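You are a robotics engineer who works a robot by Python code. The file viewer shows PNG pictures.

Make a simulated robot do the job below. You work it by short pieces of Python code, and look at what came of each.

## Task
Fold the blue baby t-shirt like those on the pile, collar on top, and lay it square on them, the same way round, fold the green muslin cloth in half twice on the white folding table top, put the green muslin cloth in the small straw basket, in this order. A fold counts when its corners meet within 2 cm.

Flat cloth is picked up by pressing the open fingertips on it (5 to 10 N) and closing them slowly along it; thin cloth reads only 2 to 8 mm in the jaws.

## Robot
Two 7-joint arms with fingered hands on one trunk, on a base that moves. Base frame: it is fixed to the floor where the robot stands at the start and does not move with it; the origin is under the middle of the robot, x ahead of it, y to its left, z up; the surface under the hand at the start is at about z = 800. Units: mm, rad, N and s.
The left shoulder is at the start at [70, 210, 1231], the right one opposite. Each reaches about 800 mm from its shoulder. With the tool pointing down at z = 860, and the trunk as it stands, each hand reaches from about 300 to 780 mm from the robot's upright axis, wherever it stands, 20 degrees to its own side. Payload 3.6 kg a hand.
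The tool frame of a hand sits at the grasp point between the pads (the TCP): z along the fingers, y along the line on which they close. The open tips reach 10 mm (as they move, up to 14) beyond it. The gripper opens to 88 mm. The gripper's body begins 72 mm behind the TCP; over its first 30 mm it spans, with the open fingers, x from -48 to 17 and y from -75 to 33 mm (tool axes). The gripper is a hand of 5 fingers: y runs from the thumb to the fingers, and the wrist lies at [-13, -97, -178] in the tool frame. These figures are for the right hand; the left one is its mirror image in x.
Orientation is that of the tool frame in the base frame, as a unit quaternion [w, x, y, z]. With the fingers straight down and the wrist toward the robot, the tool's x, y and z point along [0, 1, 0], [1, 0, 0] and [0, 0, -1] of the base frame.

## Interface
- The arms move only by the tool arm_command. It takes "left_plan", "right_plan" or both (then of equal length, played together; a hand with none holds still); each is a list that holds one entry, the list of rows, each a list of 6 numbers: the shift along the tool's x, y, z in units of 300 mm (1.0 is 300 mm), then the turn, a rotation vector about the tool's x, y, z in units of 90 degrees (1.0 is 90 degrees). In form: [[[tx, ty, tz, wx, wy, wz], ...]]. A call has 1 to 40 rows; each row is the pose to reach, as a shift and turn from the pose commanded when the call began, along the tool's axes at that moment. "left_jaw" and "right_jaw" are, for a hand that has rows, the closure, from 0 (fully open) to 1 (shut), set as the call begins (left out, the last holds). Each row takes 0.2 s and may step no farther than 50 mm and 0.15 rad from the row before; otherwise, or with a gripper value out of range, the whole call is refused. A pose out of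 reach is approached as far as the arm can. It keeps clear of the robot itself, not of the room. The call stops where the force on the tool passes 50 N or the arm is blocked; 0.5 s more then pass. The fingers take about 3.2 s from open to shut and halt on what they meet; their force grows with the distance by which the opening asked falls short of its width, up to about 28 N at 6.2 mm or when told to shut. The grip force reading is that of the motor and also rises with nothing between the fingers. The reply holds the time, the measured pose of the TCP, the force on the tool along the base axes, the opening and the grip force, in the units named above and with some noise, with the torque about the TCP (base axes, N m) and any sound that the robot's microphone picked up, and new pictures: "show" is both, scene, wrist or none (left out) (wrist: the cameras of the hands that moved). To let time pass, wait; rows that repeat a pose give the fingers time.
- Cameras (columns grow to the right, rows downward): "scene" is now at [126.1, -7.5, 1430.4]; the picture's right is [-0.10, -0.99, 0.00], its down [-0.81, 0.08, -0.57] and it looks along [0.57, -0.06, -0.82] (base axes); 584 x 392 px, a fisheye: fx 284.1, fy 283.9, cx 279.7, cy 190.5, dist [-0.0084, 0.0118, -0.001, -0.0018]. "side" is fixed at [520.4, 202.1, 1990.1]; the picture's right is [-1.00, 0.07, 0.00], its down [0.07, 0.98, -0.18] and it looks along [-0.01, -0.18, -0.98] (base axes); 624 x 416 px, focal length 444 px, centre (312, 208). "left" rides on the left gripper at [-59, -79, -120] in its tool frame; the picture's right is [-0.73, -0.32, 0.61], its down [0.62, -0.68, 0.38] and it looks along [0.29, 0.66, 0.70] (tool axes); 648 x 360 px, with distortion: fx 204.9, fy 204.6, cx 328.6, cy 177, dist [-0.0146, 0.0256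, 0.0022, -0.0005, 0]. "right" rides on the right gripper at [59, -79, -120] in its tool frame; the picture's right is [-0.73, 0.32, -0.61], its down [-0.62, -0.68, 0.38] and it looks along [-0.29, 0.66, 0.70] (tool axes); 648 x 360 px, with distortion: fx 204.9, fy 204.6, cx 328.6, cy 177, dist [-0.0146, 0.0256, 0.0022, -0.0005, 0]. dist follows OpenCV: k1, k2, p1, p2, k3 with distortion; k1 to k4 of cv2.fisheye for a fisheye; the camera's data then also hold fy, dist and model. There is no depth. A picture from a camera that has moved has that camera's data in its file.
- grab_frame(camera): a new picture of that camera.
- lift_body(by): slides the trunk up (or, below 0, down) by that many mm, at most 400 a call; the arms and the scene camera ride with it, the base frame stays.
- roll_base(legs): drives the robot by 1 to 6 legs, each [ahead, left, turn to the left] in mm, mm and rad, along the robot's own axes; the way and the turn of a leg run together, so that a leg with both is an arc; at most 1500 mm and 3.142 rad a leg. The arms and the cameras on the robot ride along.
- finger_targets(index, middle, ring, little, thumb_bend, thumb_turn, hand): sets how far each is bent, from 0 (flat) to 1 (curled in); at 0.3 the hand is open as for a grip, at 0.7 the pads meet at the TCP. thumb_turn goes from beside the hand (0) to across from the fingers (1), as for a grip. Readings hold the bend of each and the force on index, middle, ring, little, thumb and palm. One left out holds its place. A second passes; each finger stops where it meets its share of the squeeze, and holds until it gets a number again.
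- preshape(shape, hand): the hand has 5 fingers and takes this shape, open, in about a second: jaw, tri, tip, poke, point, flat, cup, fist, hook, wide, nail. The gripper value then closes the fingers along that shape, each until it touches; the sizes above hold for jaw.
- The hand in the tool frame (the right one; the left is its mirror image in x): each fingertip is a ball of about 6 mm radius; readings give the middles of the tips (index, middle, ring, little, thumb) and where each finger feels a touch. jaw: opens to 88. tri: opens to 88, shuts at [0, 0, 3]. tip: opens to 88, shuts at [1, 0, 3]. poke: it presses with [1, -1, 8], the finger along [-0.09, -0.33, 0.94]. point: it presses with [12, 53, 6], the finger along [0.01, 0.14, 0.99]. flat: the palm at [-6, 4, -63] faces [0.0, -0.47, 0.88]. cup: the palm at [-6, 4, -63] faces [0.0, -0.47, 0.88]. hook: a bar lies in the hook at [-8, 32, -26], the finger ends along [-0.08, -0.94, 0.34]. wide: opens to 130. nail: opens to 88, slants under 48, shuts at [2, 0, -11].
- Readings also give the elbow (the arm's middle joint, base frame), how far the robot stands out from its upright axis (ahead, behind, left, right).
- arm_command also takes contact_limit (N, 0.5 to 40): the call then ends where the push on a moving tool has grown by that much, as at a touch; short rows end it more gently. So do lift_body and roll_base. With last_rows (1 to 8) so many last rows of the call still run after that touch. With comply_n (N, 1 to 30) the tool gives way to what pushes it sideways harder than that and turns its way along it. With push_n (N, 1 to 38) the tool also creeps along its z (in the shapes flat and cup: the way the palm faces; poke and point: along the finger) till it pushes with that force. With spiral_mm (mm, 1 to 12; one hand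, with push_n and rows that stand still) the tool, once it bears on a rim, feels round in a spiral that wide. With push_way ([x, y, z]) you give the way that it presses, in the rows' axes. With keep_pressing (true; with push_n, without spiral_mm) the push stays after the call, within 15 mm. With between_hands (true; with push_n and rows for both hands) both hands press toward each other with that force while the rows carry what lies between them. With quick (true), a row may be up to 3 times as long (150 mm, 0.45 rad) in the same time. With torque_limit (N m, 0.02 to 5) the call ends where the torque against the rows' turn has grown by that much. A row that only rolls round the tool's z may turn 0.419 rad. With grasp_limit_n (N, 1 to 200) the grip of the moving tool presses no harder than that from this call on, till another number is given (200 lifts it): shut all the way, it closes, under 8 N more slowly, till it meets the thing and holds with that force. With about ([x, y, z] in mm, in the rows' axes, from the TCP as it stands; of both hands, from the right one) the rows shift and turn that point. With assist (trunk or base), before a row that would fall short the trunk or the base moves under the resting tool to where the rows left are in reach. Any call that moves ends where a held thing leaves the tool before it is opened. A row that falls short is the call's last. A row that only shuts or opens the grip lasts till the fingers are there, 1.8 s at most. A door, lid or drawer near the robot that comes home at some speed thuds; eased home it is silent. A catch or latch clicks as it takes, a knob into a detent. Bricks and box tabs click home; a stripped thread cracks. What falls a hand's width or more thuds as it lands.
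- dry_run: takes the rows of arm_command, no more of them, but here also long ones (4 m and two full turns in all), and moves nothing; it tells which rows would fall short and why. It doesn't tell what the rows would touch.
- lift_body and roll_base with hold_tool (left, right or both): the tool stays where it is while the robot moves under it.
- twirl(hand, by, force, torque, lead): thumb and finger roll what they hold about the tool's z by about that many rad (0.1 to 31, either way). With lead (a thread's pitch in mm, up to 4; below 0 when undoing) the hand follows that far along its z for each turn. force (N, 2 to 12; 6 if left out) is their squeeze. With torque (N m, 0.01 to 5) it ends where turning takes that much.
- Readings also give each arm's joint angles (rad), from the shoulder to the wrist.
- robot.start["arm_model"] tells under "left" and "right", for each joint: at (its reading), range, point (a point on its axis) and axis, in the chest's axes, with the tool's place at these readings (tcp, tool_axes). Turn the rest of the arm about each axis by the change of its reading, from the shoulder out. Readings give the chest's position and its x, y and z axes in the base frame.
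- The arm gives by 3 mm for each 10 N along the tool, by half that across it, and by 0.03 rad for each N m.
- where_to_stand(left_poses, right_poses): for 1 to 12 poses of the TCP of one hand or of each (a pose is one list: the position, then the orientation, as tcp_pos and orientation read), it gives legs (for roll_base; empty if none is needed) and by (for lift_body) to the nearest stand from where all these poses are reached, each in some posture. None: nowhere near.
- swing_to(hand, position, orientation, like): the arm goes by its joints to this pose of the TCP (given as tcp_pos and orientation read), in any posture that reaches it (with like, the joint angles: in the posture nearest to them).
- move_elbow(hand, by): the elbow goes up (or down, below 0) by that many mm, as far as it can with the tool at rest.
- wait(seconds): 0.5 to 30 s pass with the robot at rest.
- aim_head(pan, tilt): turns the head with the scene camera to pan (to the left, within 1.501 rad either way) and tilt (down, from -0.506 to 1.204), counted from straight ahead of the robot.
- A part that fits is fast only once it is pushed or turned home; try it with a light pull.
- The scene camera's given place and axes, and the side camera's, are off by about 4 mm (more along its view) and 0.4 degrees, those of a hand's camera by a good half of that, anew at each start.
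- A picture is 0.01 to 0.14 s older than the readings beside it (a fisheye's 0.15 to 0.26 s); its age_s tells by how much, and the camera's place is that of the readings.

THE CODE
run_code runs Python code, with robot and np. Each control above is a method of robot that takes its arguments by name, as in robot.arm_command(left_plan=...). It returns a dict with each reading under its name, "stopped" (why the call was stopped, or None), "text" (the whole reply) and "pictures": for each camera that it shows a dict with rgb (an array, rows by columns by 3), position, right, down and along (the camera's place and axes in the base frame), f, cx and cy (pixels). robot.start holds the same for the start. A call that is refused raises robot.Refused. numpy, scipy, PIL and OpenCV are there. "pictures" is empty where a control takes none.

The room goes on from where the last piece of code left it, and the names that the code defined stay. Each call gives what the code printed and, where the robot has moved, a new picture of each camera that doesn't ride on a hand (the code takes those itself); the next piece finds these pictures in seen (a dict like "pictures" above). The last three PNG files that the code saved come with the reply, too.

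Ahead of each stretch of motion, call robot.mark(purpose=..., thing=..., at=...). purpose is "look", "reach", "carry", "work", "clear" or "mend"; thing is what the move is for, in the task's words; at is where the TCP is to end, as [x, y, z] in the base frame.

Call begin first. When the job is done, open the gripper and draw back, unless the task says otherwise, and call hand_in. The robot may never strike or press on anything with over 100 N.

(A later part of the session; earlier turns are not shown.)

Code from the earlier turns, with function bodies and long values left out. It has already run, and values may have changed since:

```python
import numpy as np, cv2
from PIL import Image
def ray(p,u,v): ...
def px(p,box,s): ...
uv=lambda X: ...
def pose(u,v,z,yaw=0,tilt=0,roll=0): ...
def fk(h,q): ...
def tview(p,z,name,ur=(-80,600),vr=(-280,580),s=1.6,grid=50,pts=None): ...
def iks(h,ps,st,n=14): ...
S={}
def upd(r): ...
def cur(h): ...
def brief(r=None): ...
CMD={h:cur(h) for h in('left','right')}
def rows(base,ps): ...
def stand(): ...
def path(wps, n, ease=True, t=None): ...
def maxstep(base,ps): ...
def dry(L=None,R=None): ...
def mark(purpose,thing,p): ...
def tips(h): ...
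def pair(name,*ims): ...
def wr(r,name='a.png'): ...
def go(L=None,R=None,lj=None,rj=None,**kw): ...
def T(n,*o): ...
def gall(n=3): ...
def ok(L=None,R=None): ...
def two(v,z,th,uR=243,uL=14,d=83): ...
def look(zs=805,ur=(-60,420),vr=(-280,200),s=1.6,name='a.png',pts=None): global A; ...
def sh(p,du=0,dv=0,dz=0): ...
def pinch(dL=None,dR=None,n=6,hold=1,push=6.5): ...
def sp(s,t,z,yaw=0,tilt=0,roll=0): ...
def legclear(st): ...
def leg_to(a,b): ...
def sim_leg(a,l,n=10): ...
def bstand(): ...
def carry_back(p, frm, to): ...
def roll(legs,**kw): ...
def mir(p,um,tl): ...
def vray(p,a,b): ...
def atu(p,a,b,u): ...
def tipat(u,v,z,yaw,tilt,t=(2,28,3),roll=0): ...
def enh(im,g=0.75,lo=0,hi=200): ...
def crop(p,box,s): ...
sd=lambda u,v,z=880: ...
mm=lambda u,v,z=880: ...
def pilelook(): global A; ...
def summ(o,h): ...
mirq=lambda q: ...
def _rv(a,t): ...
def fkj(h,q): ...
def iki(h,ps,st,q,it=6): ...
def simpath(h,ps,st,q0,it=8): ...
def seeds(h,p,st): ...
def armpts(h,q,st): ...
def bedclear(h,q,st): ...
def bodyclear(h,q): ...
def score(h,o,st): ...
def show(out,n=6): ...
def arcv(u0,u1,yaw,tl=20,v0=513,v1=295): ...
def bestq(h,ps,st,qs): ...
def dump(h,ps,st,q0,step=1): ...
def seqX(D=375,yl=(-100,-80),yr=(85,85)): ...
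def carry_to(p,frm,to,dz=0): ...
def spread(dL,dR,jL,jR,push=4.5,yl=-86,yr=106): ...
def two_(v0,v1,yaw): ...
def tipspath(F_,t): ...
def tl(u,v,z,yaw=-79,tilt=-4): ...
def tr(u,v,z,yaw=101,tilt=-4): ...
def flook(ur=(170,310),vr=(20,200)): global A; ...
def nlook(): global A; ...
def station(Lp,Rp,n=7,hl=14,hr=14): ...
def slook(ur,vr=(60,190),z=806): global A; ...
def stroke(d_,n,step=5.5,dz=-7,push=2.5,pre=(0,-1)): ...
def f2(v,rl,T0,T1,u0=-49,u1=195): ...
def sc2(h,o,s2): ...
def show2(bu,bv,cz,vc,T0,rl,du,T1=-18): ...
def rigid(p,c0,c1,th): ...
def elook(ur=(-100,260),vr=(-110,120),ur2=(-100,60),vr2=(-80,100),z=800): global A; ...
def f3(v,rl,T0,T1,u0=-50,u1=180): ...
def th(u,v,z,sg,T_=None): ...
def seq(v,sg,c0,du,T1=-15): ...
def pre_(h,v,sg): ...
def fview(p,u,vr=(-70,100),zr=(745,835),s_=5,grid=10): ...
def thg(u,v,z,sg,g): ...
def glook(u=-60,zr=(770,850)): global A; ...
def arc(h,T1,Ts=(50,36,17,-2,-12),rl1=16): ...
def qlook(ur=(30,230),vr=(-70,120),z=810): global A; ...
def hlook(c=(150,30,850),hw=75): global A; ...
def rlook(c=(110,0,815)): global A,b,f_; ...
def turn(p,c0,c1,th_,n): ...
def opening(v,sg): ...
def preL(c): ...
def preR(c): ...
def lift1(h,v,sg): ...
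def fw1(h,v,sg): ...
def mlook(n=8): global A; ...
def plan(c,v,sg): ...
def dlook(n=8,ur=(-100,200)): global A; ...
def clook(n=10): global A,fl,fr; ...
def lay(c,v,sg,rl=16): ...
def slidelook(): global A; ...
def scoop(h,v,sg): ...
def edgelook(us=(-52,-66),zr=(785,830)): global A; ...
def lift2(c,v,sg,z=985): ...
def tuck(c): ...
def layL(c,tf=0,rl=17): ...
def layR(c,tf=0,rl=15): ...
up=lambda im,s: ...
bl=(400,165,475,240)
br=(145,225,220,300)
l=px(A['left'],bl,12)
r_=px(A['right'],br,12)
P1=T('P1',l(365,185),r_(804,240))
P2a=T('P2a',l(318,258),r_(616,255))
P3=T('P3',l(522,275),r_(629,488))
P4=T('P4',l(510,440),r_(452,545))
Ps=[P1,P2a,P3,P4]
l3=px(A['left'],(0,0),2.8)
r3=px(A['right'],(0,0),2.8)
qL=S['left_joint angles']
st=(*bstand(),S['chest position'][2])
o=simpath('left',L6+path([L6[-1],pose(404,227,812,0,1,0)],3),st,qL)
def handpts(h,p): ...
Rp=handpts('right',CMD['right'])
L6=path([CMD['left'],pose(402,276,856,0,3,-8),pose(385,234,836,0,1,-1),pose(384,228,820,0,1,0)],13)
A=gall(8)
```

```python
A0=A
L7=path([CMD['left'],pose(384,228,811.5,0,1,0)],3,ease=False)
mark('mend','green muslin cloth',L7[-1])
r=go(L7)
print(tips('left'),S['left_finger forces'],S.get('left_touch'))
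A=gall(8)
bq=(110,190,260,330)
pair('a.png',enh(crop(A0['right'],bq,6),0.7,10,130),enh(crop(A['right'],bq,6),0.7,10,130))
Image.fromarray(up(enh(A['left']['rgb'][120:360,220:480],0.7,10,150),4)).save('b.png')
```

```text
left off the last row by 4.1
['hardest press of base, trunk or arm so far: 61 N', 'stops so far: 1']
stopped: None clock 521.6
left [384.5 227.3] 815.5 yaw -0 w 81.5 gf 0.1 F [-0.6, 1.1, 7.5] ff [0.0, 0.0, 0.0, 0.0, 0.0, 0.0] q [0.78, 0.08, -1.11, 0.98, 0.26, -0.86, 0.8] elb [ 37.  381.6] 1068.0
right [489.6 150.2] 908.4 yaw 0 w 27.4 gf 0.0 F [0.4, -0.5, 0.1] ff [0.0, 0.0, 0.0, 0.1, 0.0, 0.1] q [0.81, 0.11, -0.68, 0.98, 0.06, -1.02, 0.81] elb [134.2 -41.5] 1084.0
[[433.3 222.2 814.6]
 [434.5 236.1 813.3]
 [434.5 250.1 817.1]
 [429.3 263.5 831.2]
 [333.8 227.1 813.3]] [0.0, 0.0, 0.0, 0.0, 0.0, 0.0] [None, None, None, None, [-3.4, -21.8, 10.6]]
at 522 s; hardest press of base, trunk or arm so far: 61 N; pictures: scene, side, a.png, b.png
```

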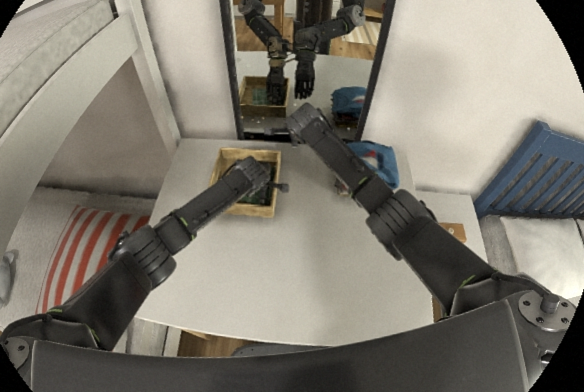

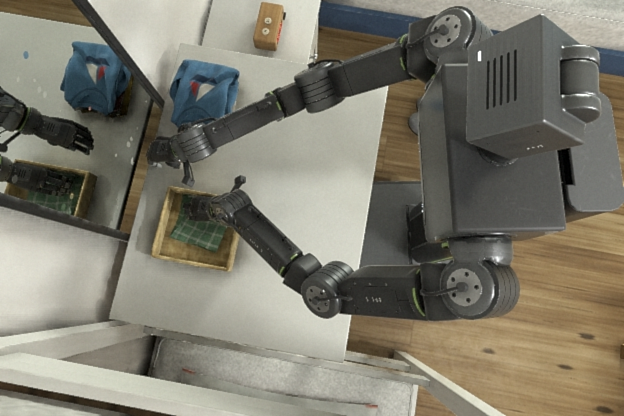

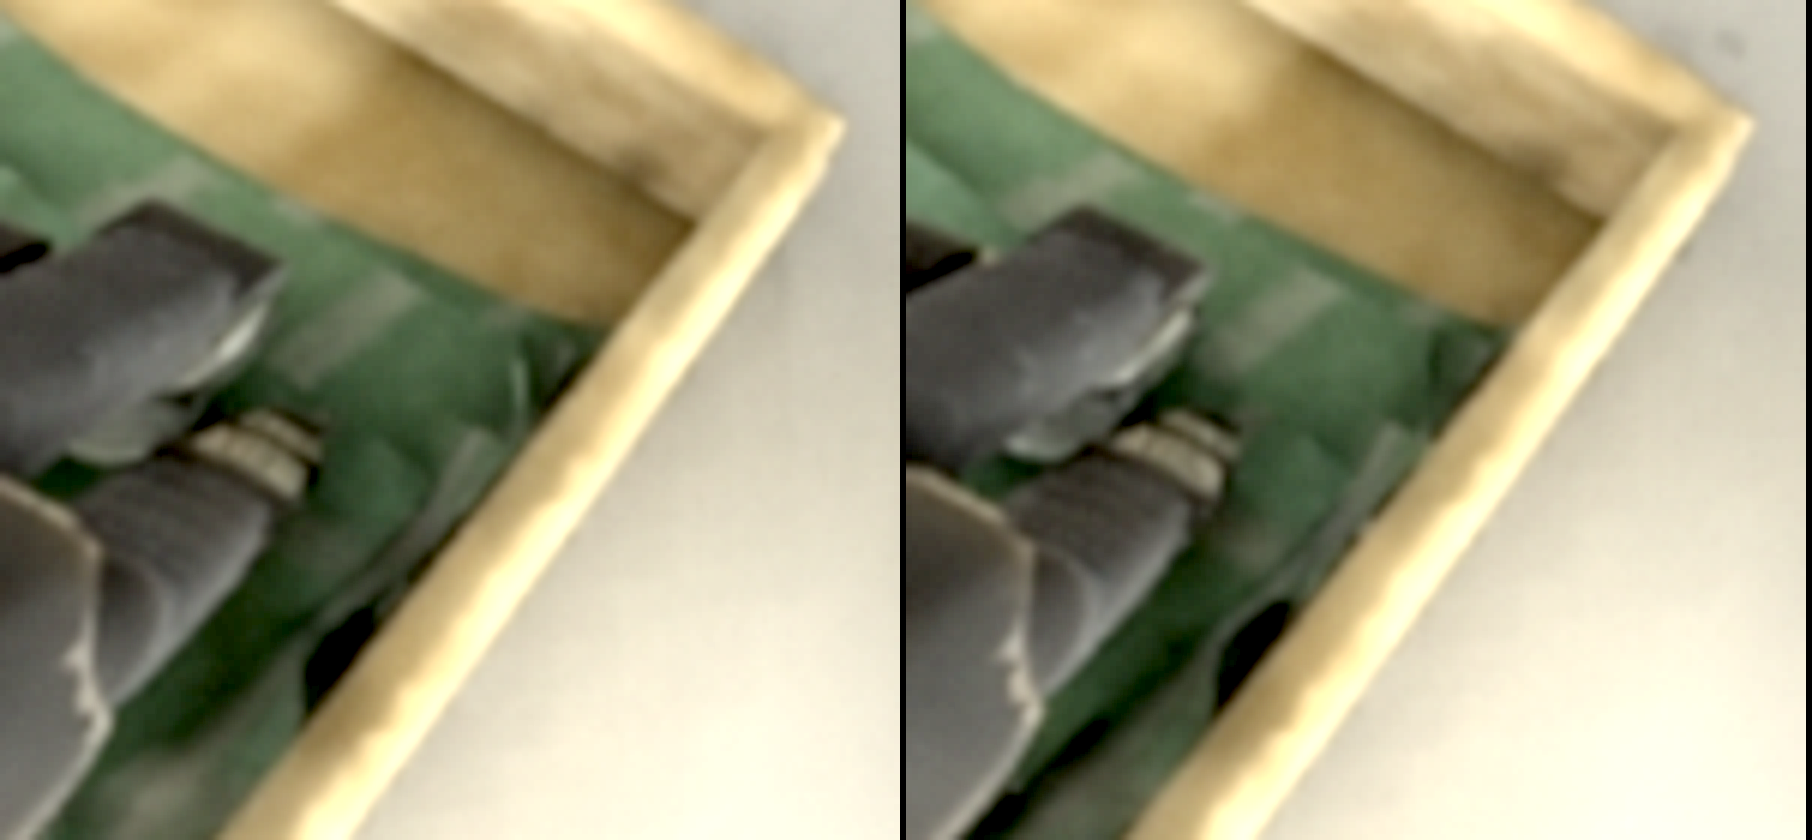

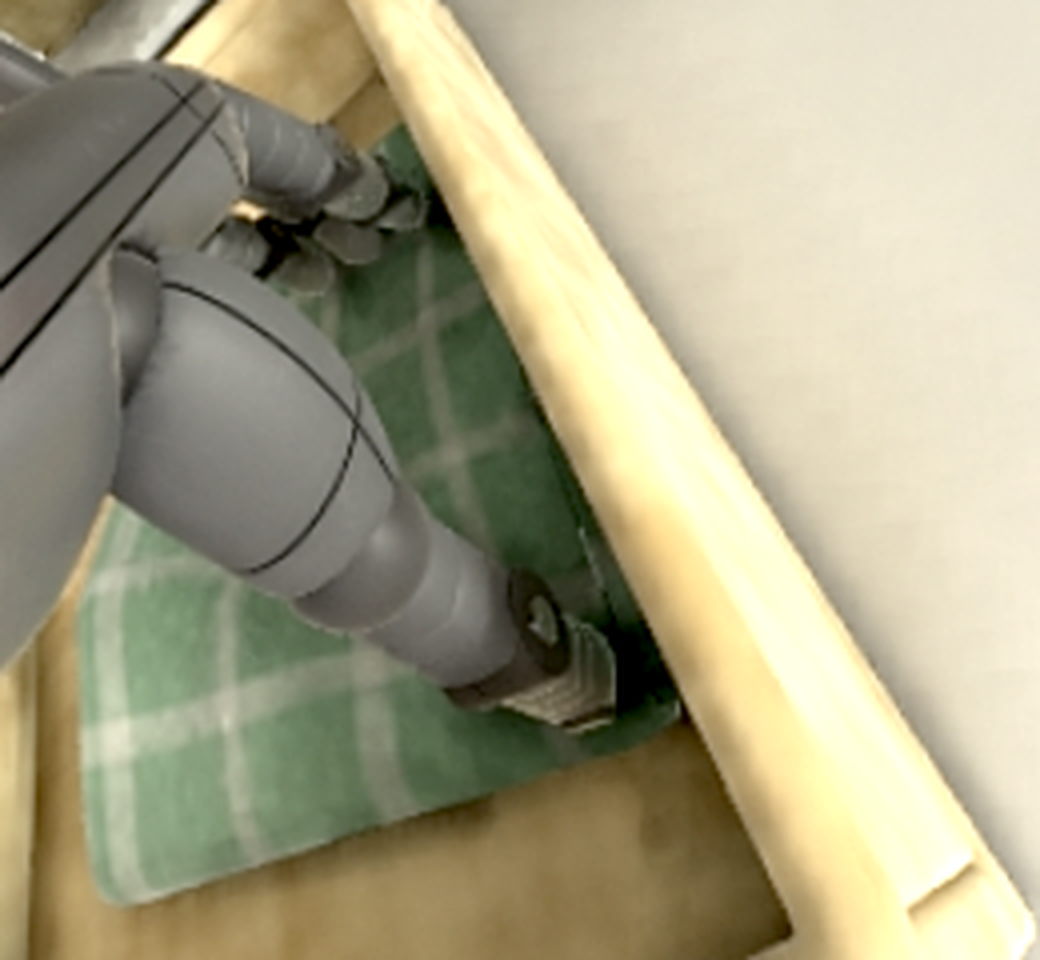

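```python
A1=A
L8=[pose(385,228,813.7,0,0.3,0),pose(388,227.7,813.7,0,0.3,0),pose(391,227.4,813.7,0,0.3,0),pose(393.5,227,813.7,0,0.3,0)]
mark('mend','green muslin cloth',L8[-1])
r=go(L8)
print(tips('left'),S['left_finger forces'],S.get('left_touch'),S['left_force'])
A=gall(8)
pair('a.png',enh(crop(A1['right'],bq,6),0.7,10,130),enh(crop(A['right'],bq,6),0.7,10,130))
pair('b.png',*[enh(tview(x['left'],808,None,(295,500),(185,345),4.5,grid=10),0.7,10,150) for x in (A1,A)])
pair('c.png',*[enh(tview(x['right'],810,None,(400,505),(185,340),6,grid=10),0.7,10,150) for x in (A1,A)])
```

```text
['hardest press of base, trunk or arm so far: 61 N', 'stops so far: 1']
stopped: None clock 523.3
left [393.6 226.3] 816.3 yaw -0 w 81.1 gf 0.1 F [-1.9, 0.8, 4.2] ff [0.0, 0.0, 0.0, 0.1, 0.0, 0.2] q [0.8, 0.04, -1.1, 0.9, 0.28, -0.84, 0.77] elb [ 44.3 373.1] 1074.0
right [489.5 150. ] 908.6 yaw 0 w 27.4 gf 0.2 F [0.4, -0.4, 0.1] ff [0.1, 0.0, 0.1, 0.0, 0.0, 0.0] q [0.81, 0.11, -0.68, 0.99, 0.06, -1.02, 0.81] elb [133.2 -41.8] 1084.0
[[442.4 221.2 814.9]
 [443.1 235.1 813.1]
 [443.7 249.1 817.4]
 [440.2 262.6 831.7]
 [342.9 226.1 814.6]] [0.0, 0.0, 0.0, 0.1, 0.0, 0.2] [None, None, None, None, [-3.4, -21.8, 10.6]] [-1.9, 0.8, 4.2]
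at 524 s; hardest press of base, trunk or arm so far: 61 N; pictures: scene, side, a.png, b.png, c.png
```

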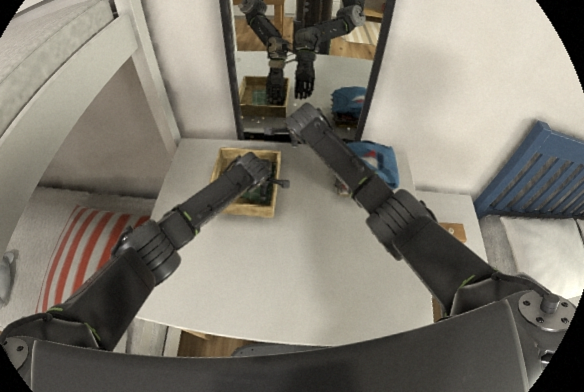

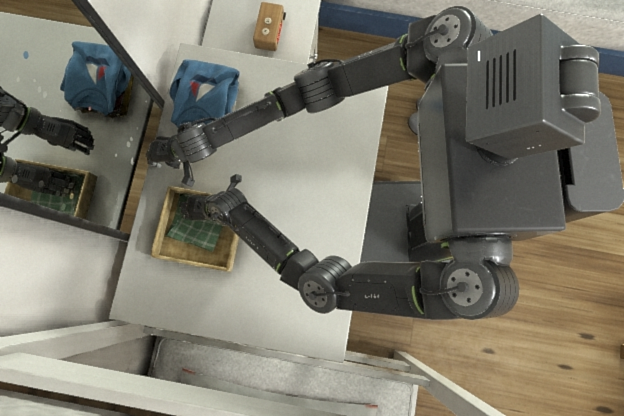

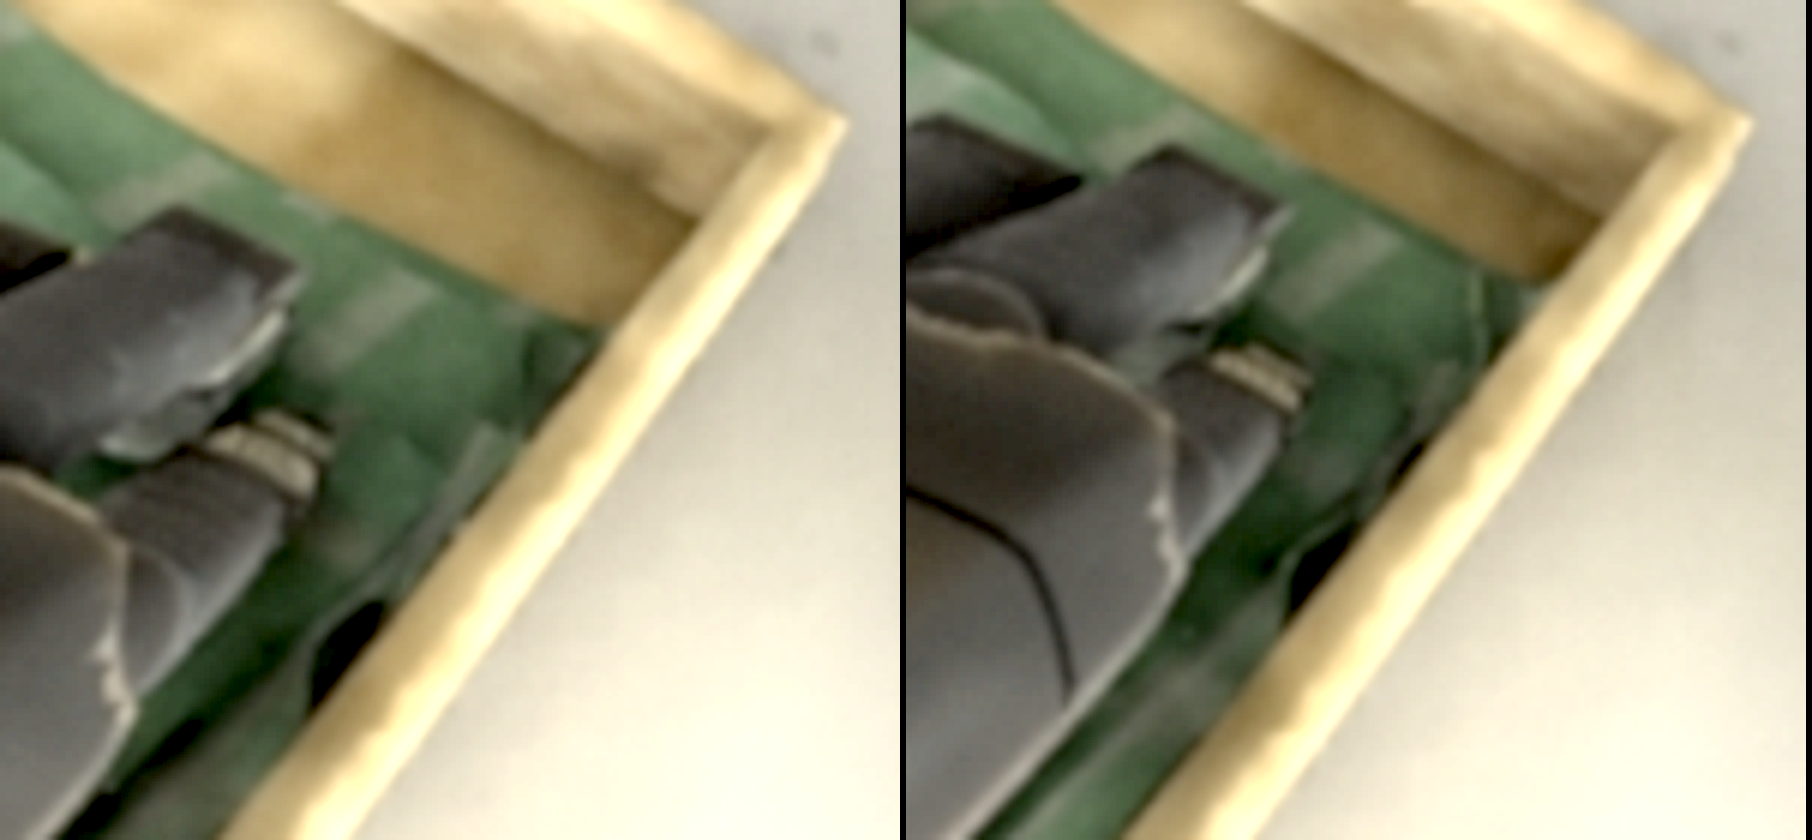

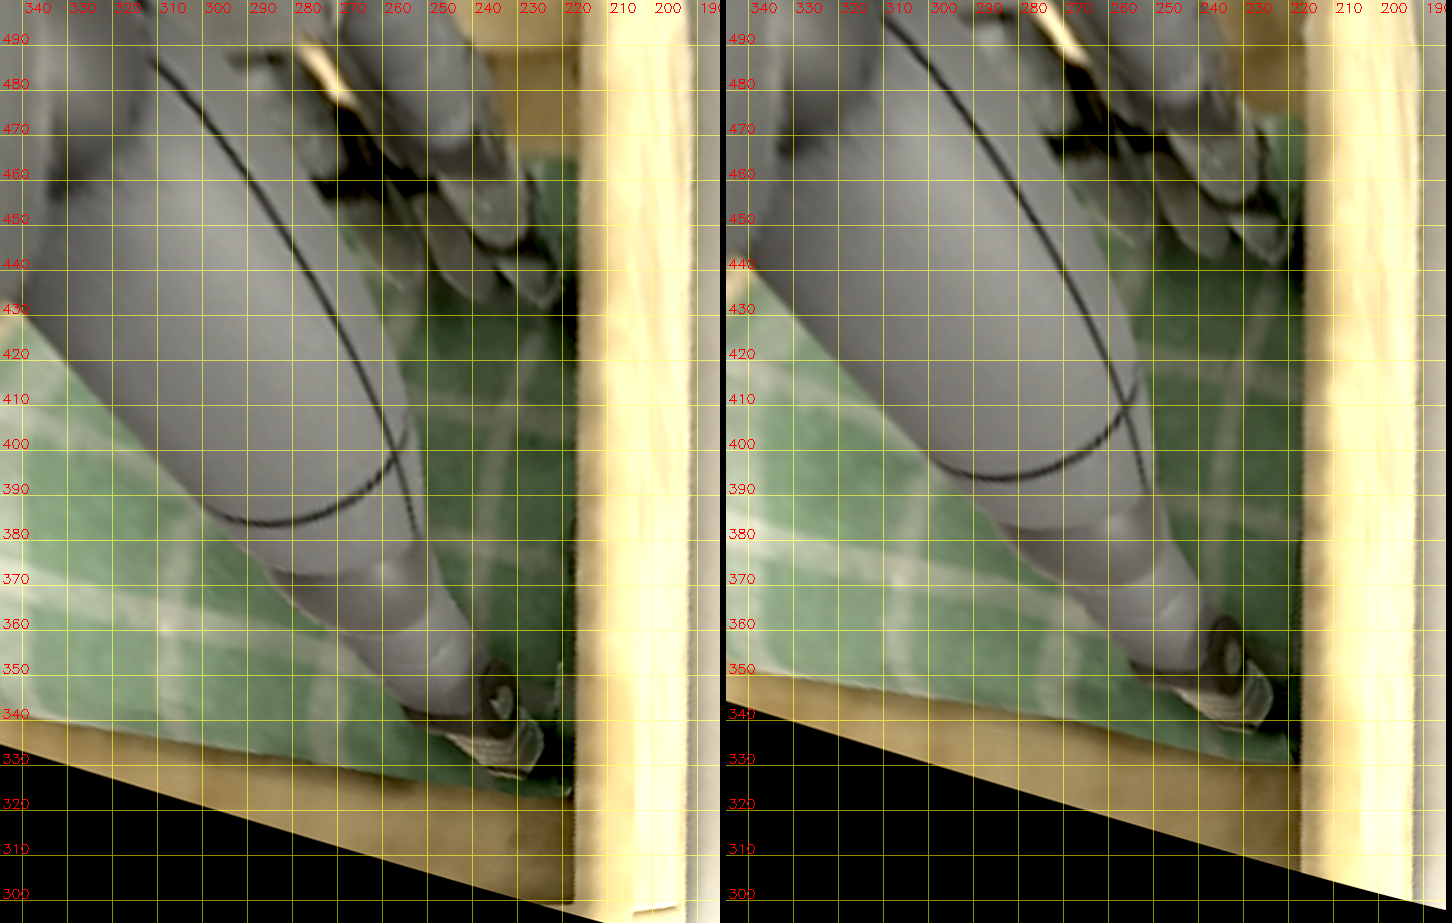

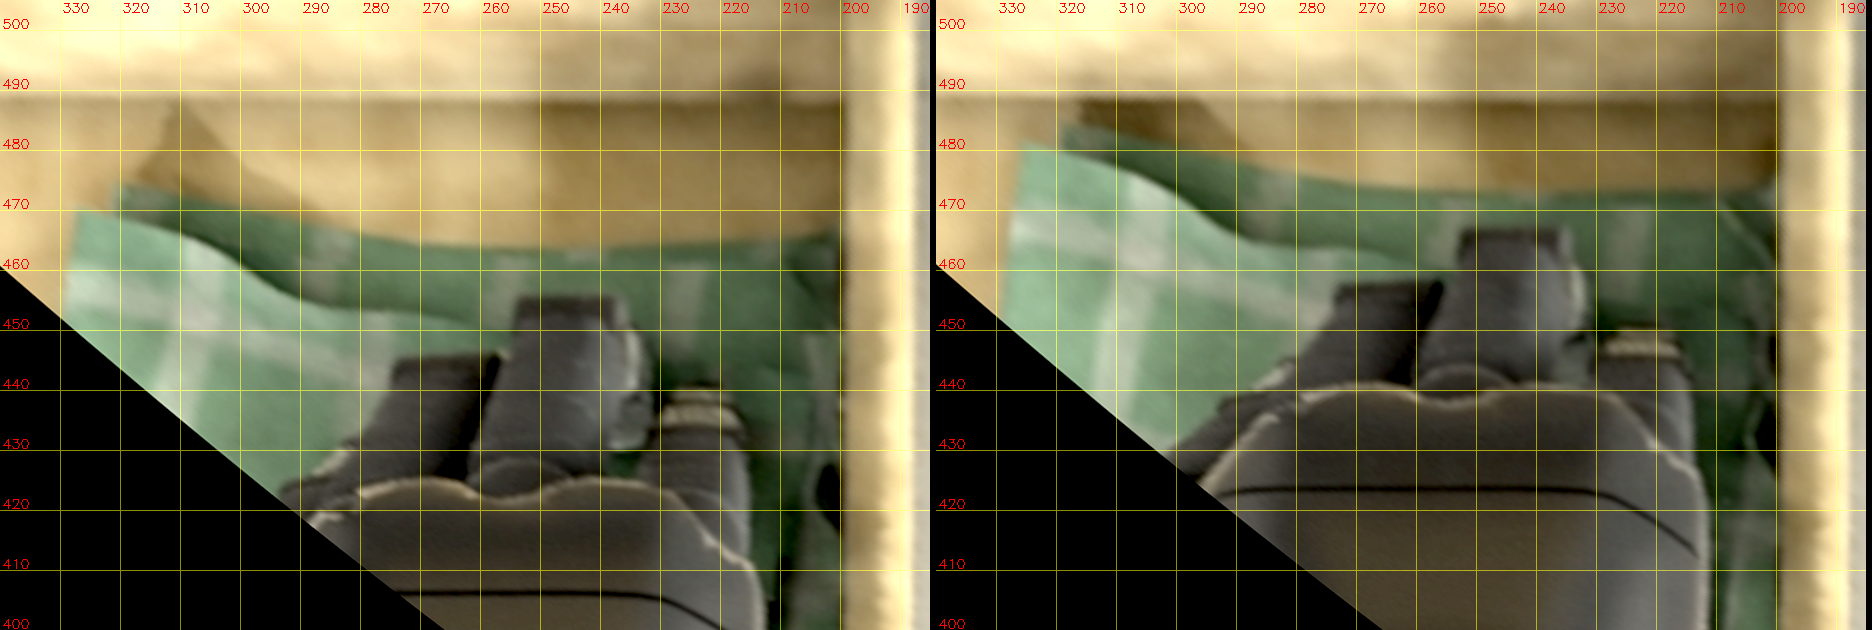

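```python
A2=A
L9=path([CMD['left'],pose(394,227,821,0,0,0),pose(403,224,826,0,-3,1)],4,t=[0,1,2])
mark('mend','green muslin cloth',L9[-1])
if ok(L9): r=go(L9)
A=gall(8)
pair('a.png',enh(crop(A2['right'],bq,6),0.7,10,130),enh(crop(A['right'],bq,6),0.7,10,130))
pair('b.png',*[enh(tview(x['left'],808,None,(295,500),(185,345),4.5,grid=10),0.7,10,150) for x in (A2,A)])
pair('c.png',*[enh(tview(x['right'],810,None,(400,505),(185,340),6,grid=10),0.7,10,150) for x in (A2,A)])
qL=S['left_joint angles']; qR=S['right_joint angles']; st=(*bstand(),S['chest position'][2]); print(st)
for dz in (0,-40,-70):
    s2=(*st[:3],st[3]+dz)
    ps=path([CMD['left'],pose(419,221,822,0,-5,3),pose(419,221,816,0,-5,3),pose(364,221,816,0,-5,3)],14); o=simpath('left',ps,s2,qL); print('L',dz,summ(o,'left'),np.round(score('left',o,s2),2),np.round(o[4][0],2))
    o=simpath('right',[CMD['right']]*3,s2,qR); print('R',summ(o,'right'),np.round(score('right',o,s2),2))
```

```text
['hardest press of base, trunk or arm so far: 61 N', 'stops so far: 1']
stopped: None clock 525.5
left [402.7 223.5] 826.4 yaw -0 w 82.3 gf 0.0 F [0.4, 0.5, -0.7] ff [0.1, 0.0, 0.0, 0.0, 0.1, 0.1] q [0.86, -0.01, -1.09, 0.8, 0.36, -0.89, 0.69] elb [ 58.7 357.1] 1089.0
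right [490.1 150.2] 908.3 yaw 0 w 27.4 gf 0.0 F [0.4, -0.2, 0.4] ff [0.0, 0.0, 0.0, 0.0, 0.0, 0.1] q [0.81, 0.11, -0.68, 0.99, 0.06, -1.03, 0.81] elb [133.2 -41.8] 1084.0
(np.float64(-213.2), np.float64(116.3), np.float64(11.140222398454629), 1278.3)
L 0 err 36 marg 0.09(j4) elb v 267..335 z 1102..1142 u 64..80 [ -3.9 157.4 110.9] [ 1.  -0.3 -1.1  0.2  0.5 -0.6  0.5]
R err 0 marg 0.42(j6) elb v -38..-38 z 1091..1091 u 134..134 [  0.3 407.2 123.2]
L -40 err 0 marg 0.30(j2) elb v 329..386 z 1040..1080 u 42..76 [  0.2 150.4 115.2] [ 1.  -0.1 -1.1  0.6  0.4 -0.9  0.6]
R err 0 marg 0.30(j6) elb v -45..-45 z 1056..1056 u 140..140 [  0.3 407.2 129.2]
L -70 err 0 marg 0.21(j6) elb v 346..395 z 1017..1052 u 46..77 [  0.2 150.1 121.9] [ 1.  -0.1 -1.1  0.8  0.4 -1.   0.6]
R err 0 marg 0.22(j6) elb v -48..-48 z 1033..1033 u 145..145 [  0.2 407.2 134.5]
at 526 s; hardest press of base, trunk or arm so far: 61 N; pictures: scene, side, a.png, b.png, c.png
```

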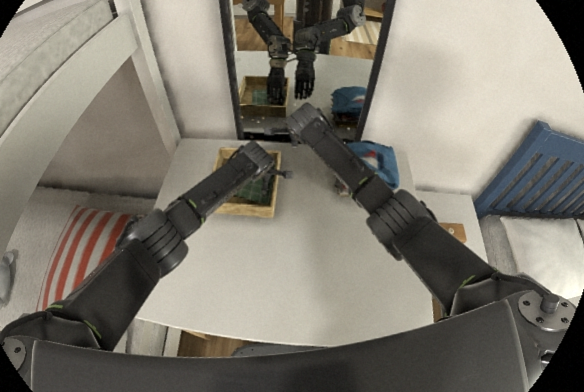

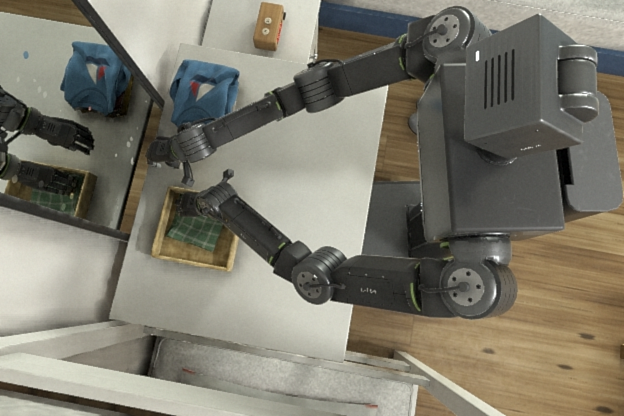

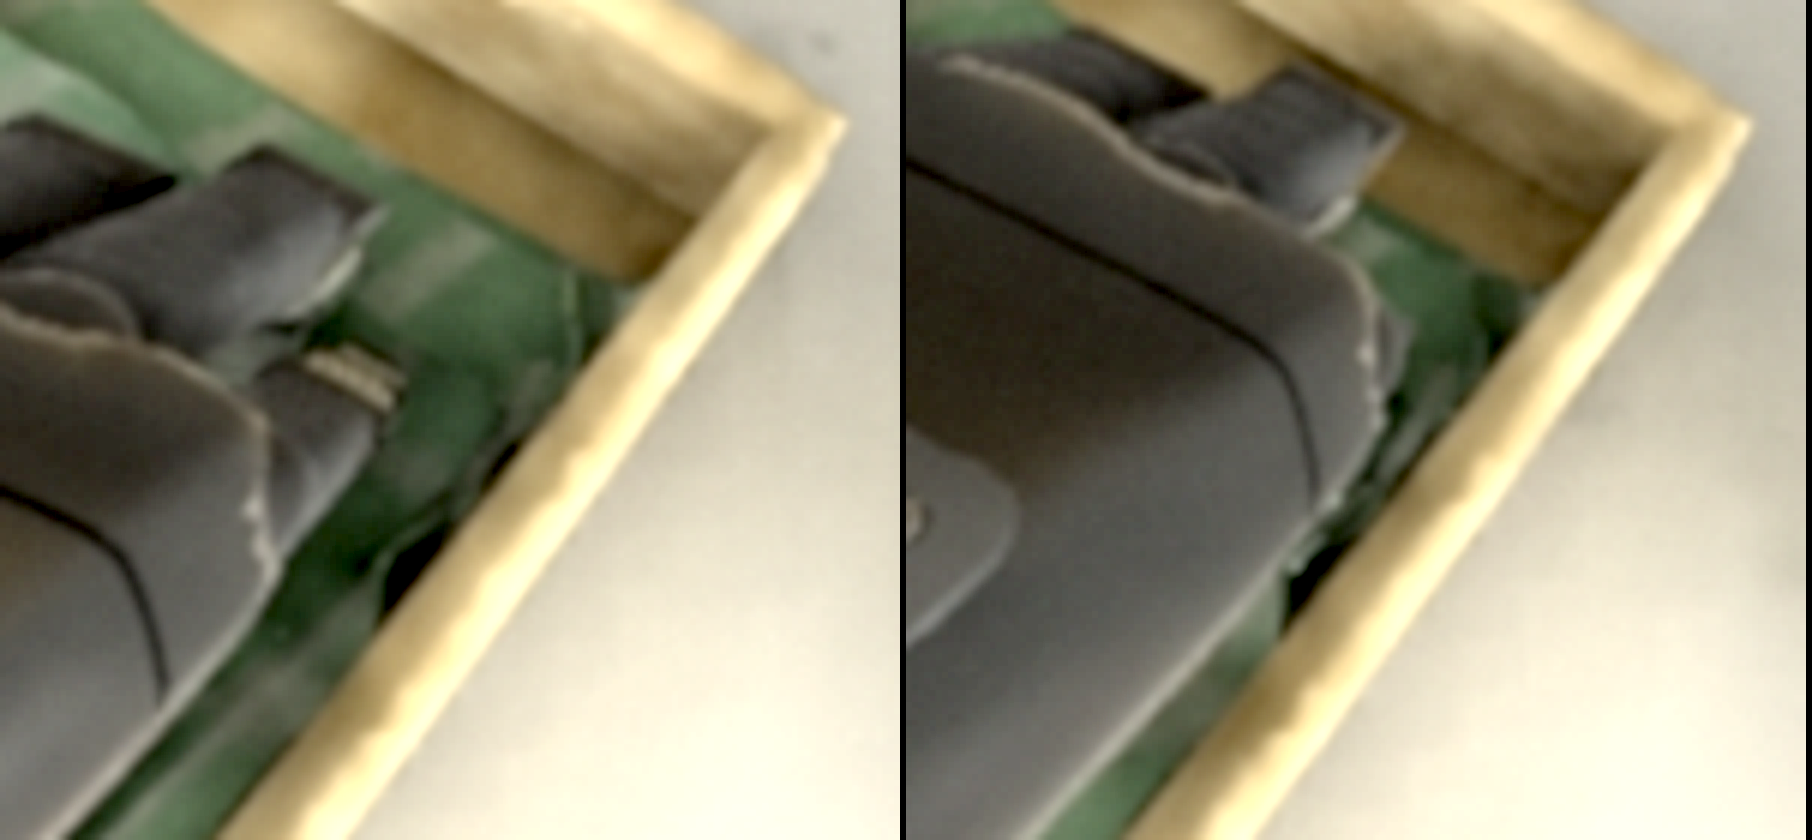

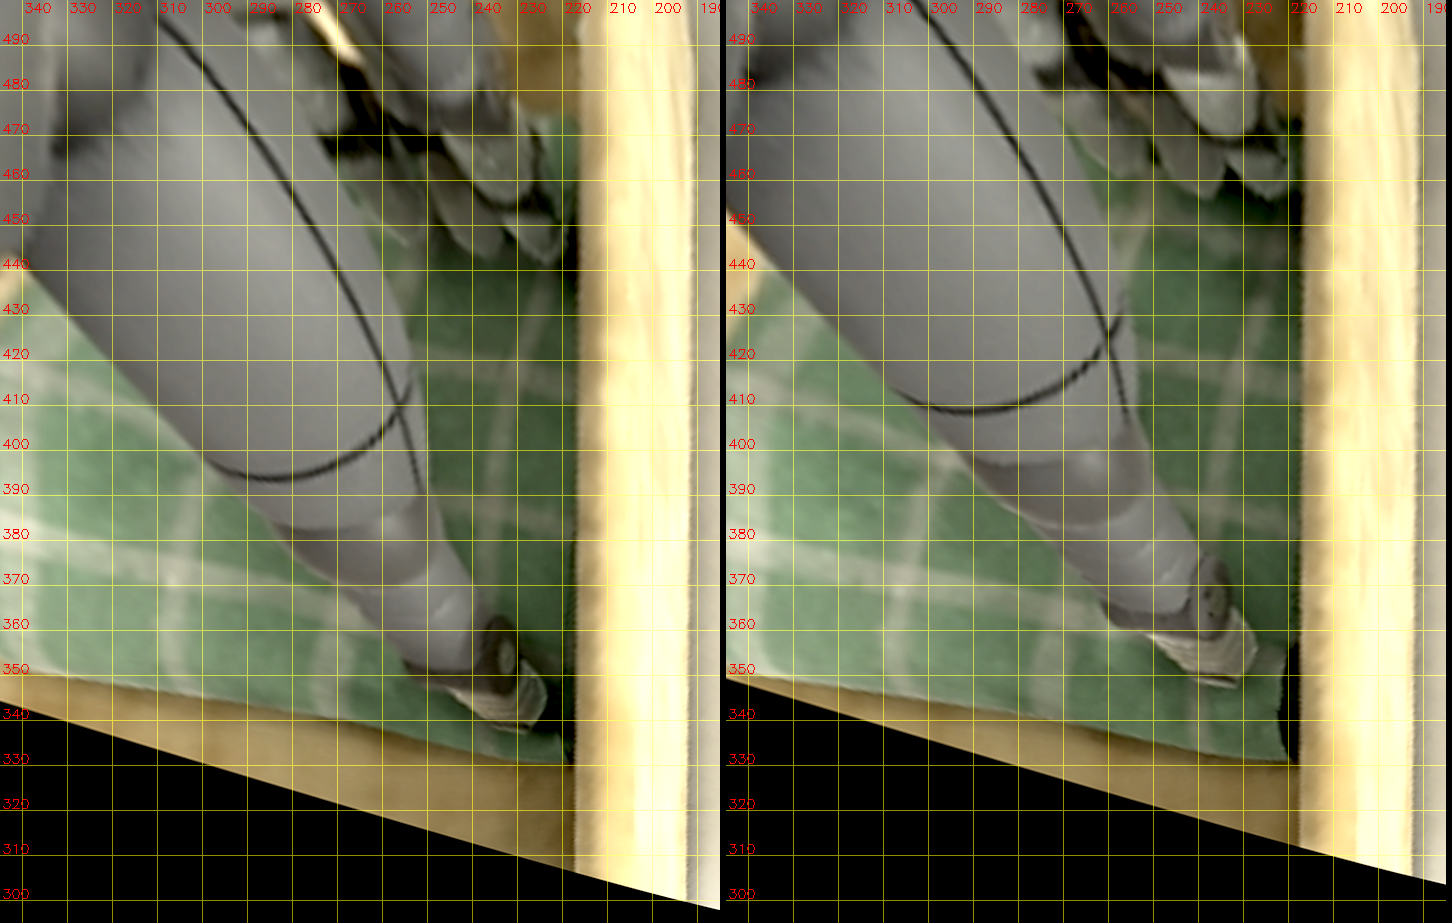

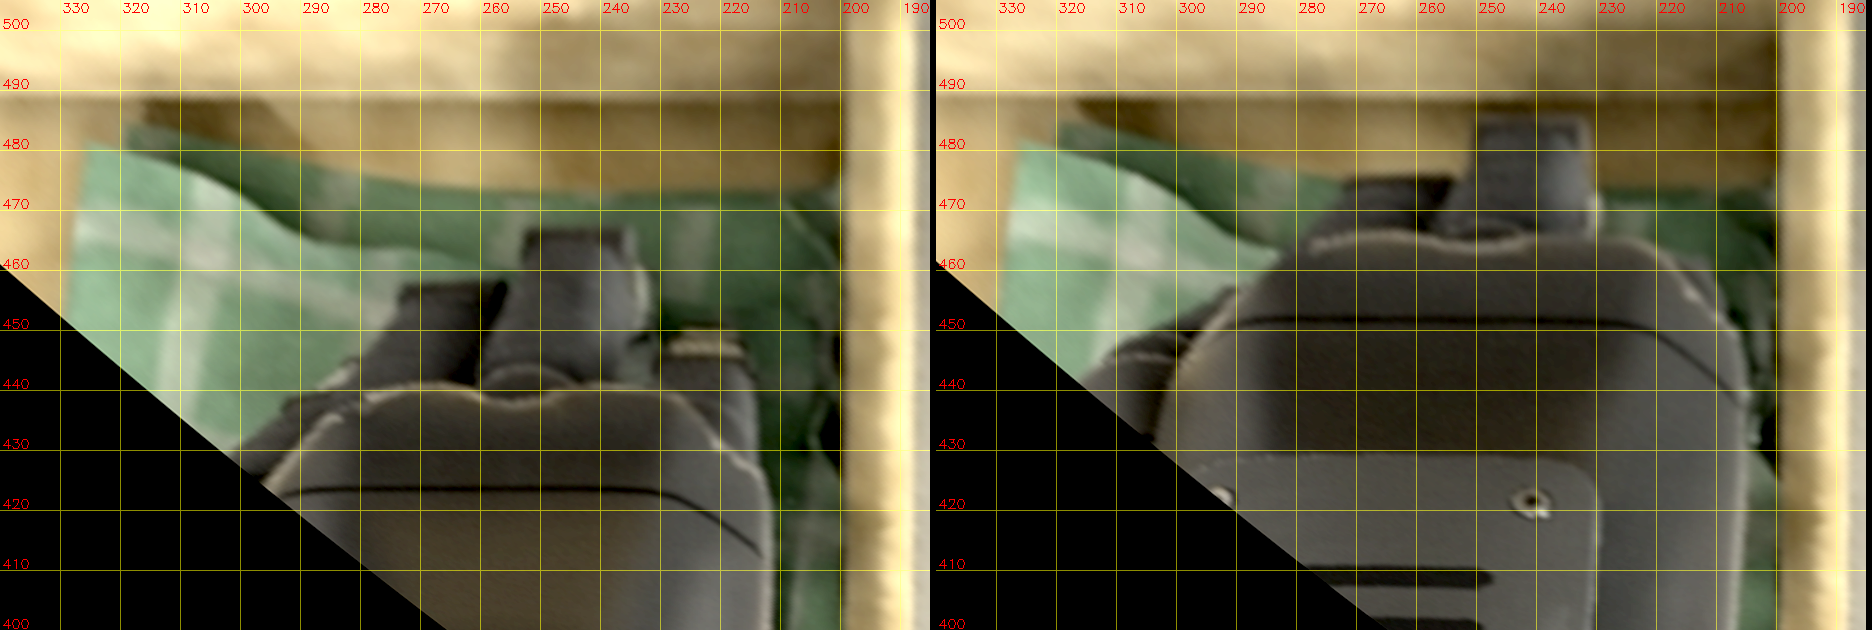

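```python
print(S['left_bend'])
mark('mend','green muslin cloth',CMD['left'])
r=robot.finger_targets(thumb_bend=0.92,hand='left'); upd(r)
print(S['left_bend']); print(S['left_fingertips']); print(tips('left'))
A=gall(6)
Image.fromarray(up(enh(A['left']['rgb'][120:360,220:480],0.7,10,150),4)).save('b.png')
```

```text
[0.3, 0.3, 0.3, 0.32, 0.35, 0.97]
[0.3, 0.3, 0.3, 0.32, 0.83, 0.98]
[[-4.9, 48.8, 2.0], [8.3, 49.5, 2.9], [23.0, 50.0, -0.6], [36.4, 46.7, -15.0], [-7.0, 5.5, -3.6]]
[[451.4 218.7 821.7]
 [452.1 231.9 821. ]
 [452.8 246.6 824.8]
 [450.3 259.7 839.6]
 [408.4 216.6 829.5]]
at 527 s; hardest press of base, trunk or arm so far: 61 N; pictures: scene, side, b.png
```

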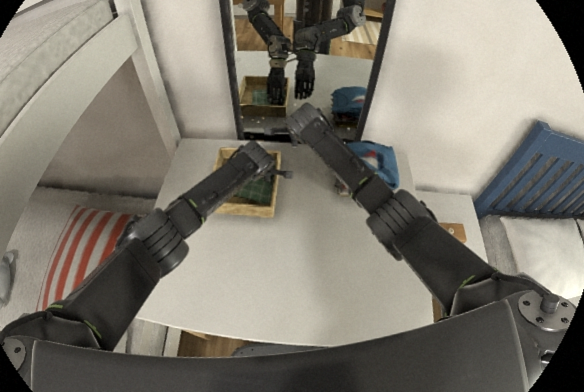

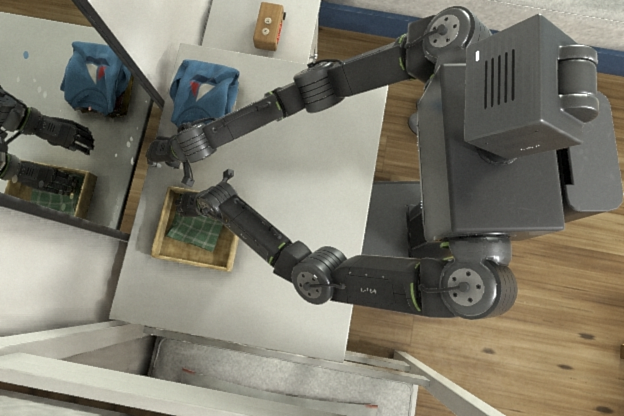

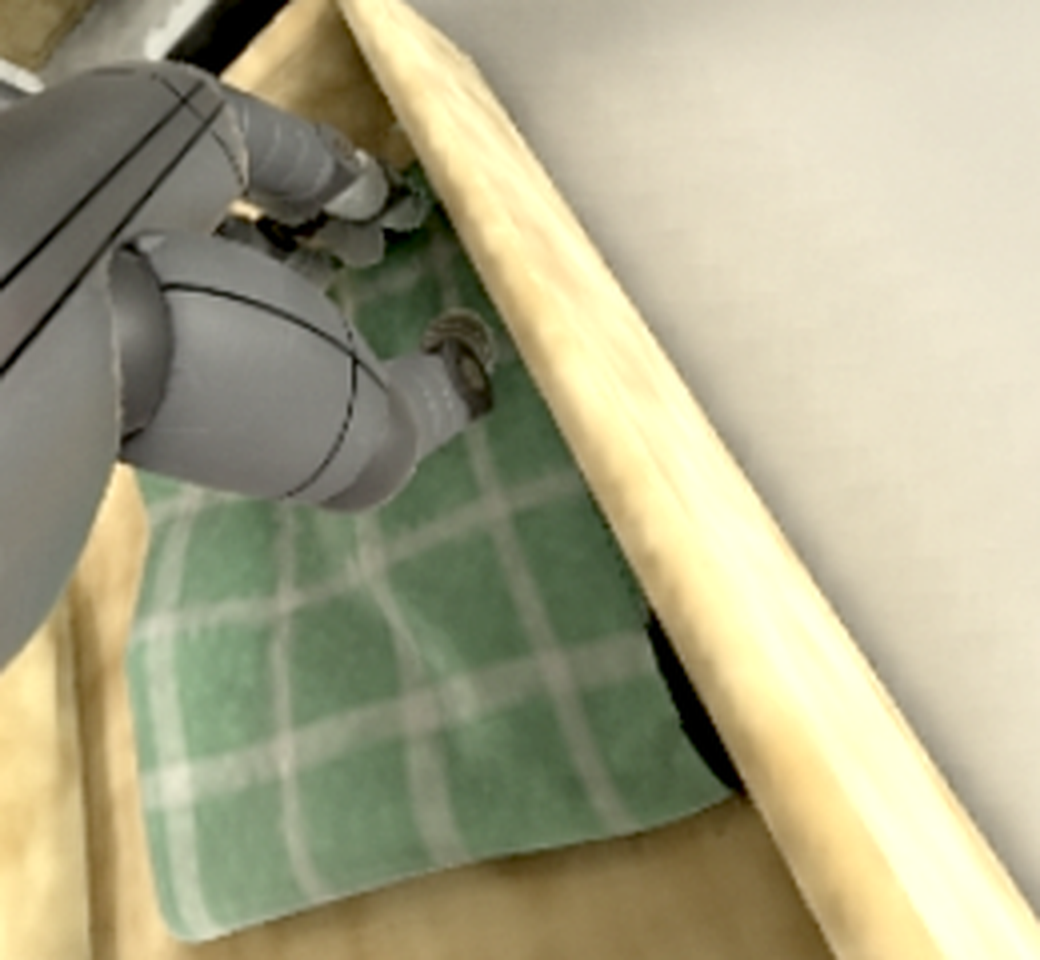

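```python
qL=S['left_joint angles']; st=(*bstand(),S['chest position'][2])
def ft(p,h='left'): return np.array([[*uv(p[0]+p[1].apply(t)),(p[0]+p[1].apply(t))[2]] for t in S[h+'_fingertips']]).round(1)
for tl_ in (0,1,3):
    La=path([CMD['left'],pose(418.5,223,822,0,tl_,2),pose(418.5,223,812.5-0.85*tl_,0,tl_,2)],5,t=[0,3,5])
    o=simpath('left',La,st,qL); print(tl_,summ(o,'left'),np.round(score('left',o,st),2),np.round(o[-1][0],2),ok(La),ft(La[-1])[[0,1,4]].tolist())
    print([int(np.linalg.norm(handpts('left',p)[:,None]-handpts('right',CMD['right'])[None],axis=2).min()) for p in [CMD['left']]+La])
```

```text
0 err 0 marg 0.26(j2) elb v 315..339 z 1099..1107 u 62..67 [  0.  157.4 112.4] [ 0.9 -0.1 -1.1  0.5  0.4 -0.7  0.7] True [[467.3, 218.2, 810.3], [468.0, 231.4, 809.9], [424.0, 215.9, 815.9]]
[75, 73, 72, 74, 78, 81]
1 err 0 marg 0.27(j2) elb v 319..340 z 1098..1103 u 62..65 [  0.1 157.4 110.9] [ 0.9 -0.1 -1.1  0.5  0.3 -0.7  0.7] True [[467.3, 218.2, 810.3], [468.0, 231.4, 809.9], [423.9, 215.9, 815.1]]
[75, 73, 73, 76, 80, 84]
3 err 0 marg 0.30(j2) elb v 326..341 z 1095..1098 u 59..61 [  0.1 157.4 108.2] [ 0.9 -0.1 -1.1  0.6  0.3 -0.7  0.7] True [[467.3, 218.2, 810.3], [468.1, 231.4, 809.9], [423.8, 215.9, 813.6]]
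[75, 75, 76, 81, 85, 89]
at 527 s; hardest press of base, trunk or arm so far: 61 N; pictures: scene, side
```

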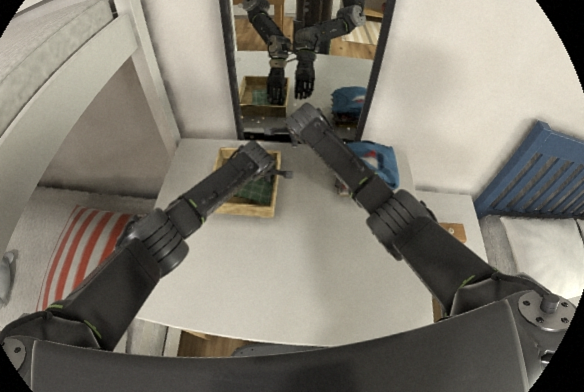

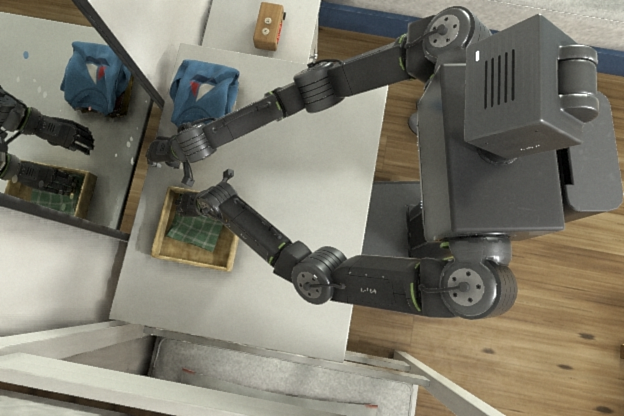

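```python
r=robot.grab_frame(camera='left'); print(r.keys()); print(r.get('left_bend'),r.get('left_fingertips'))
r=robot.dry_run(left_plan=[[[0,0,0,0,0,0]]]); print(r.get('left_bend'),r.get('left_fingertips'))
```

```text
dict_keys(['stopped', 'text', 'taken', 'pictures'])
None None
None None
at 527 s; hardest press of base, trunk or arm so far: 61 N; pictures: scene, side
```

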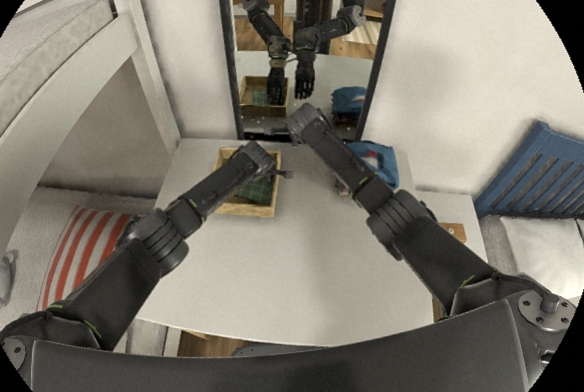

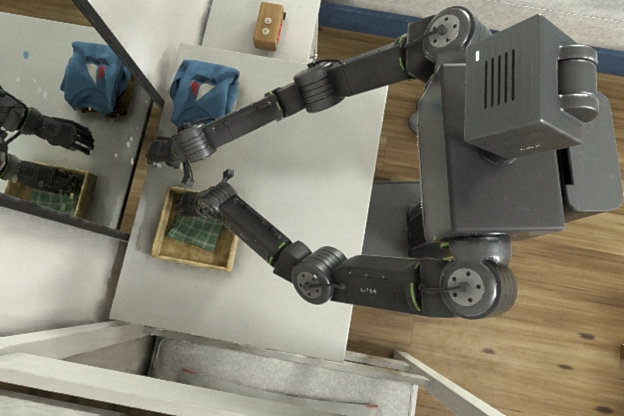

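```python
La=path([CMD['left'],pose(418,223,821,0,-1,2),pose(418.5,223,814,0,-1,2)],5,t=[0,3,5])
mark('mend','green muslin cloth',La[-1])
if ok(La): r=go(La)
print(S['left_bend'],tips('left'),S.get('left_touch'),S['chest position'])
A=gall(8)
Image.fromarray(up(enh(A['left']['rgb'][120:360,220:480],0.7,10,150),4)).save('b.png')
pair('a.png',enh(crop(A['right'],bq,6),0.7,10,130),enh(crop(A['side'],(20,150,100,230),10),0.7,10,170))
```

```text
['hardest press of base, trunk or arm so far: 61 N', 'stops so far: 1']
stopped: None clock 528.7
left [419.9 222.6] 816.4 yaw -0 w 20.9 gf 0.1 F [-1.1, 0.0, 5.1] ff [0.0, 0.0, 0.0, 0.0, 0.1, 0.0] q [0.96, -0.09, -1.29, 0.58, 0.48, -0.72, 0.75] elb [ 74.5 335.3] 1110.0
right [489.6 149.9] 908.5 yaw 0 w 27.4 gf 0.0 F [0.7, 0.0, -0.3] ff [0.0, 0.0, 0.0, 0.0, 0.0, 0.0] q [0.81, 0.11, -0.68, 0.99, 0.06, -1.03, 0.81] elb [133.2 -41.8] 1084.0
[0.3, 0.31, 0.3, 0.31, 0.99, 0.89] [[468.6 217.5 813.6]
 [469.  231.6 812.7]
 [470.  245.3 817.1]
 [468.2 257.8 832.6]
 [435.6 222.7 826.5]] [None, None, None, None, [-3.4, -21.8, 10.6]] [177.7, 5.2, 1278.1]
at 529 s; hardest press of base, trunk or arm so far: 61 N; pictures: scene, side, b.png, a.png
```

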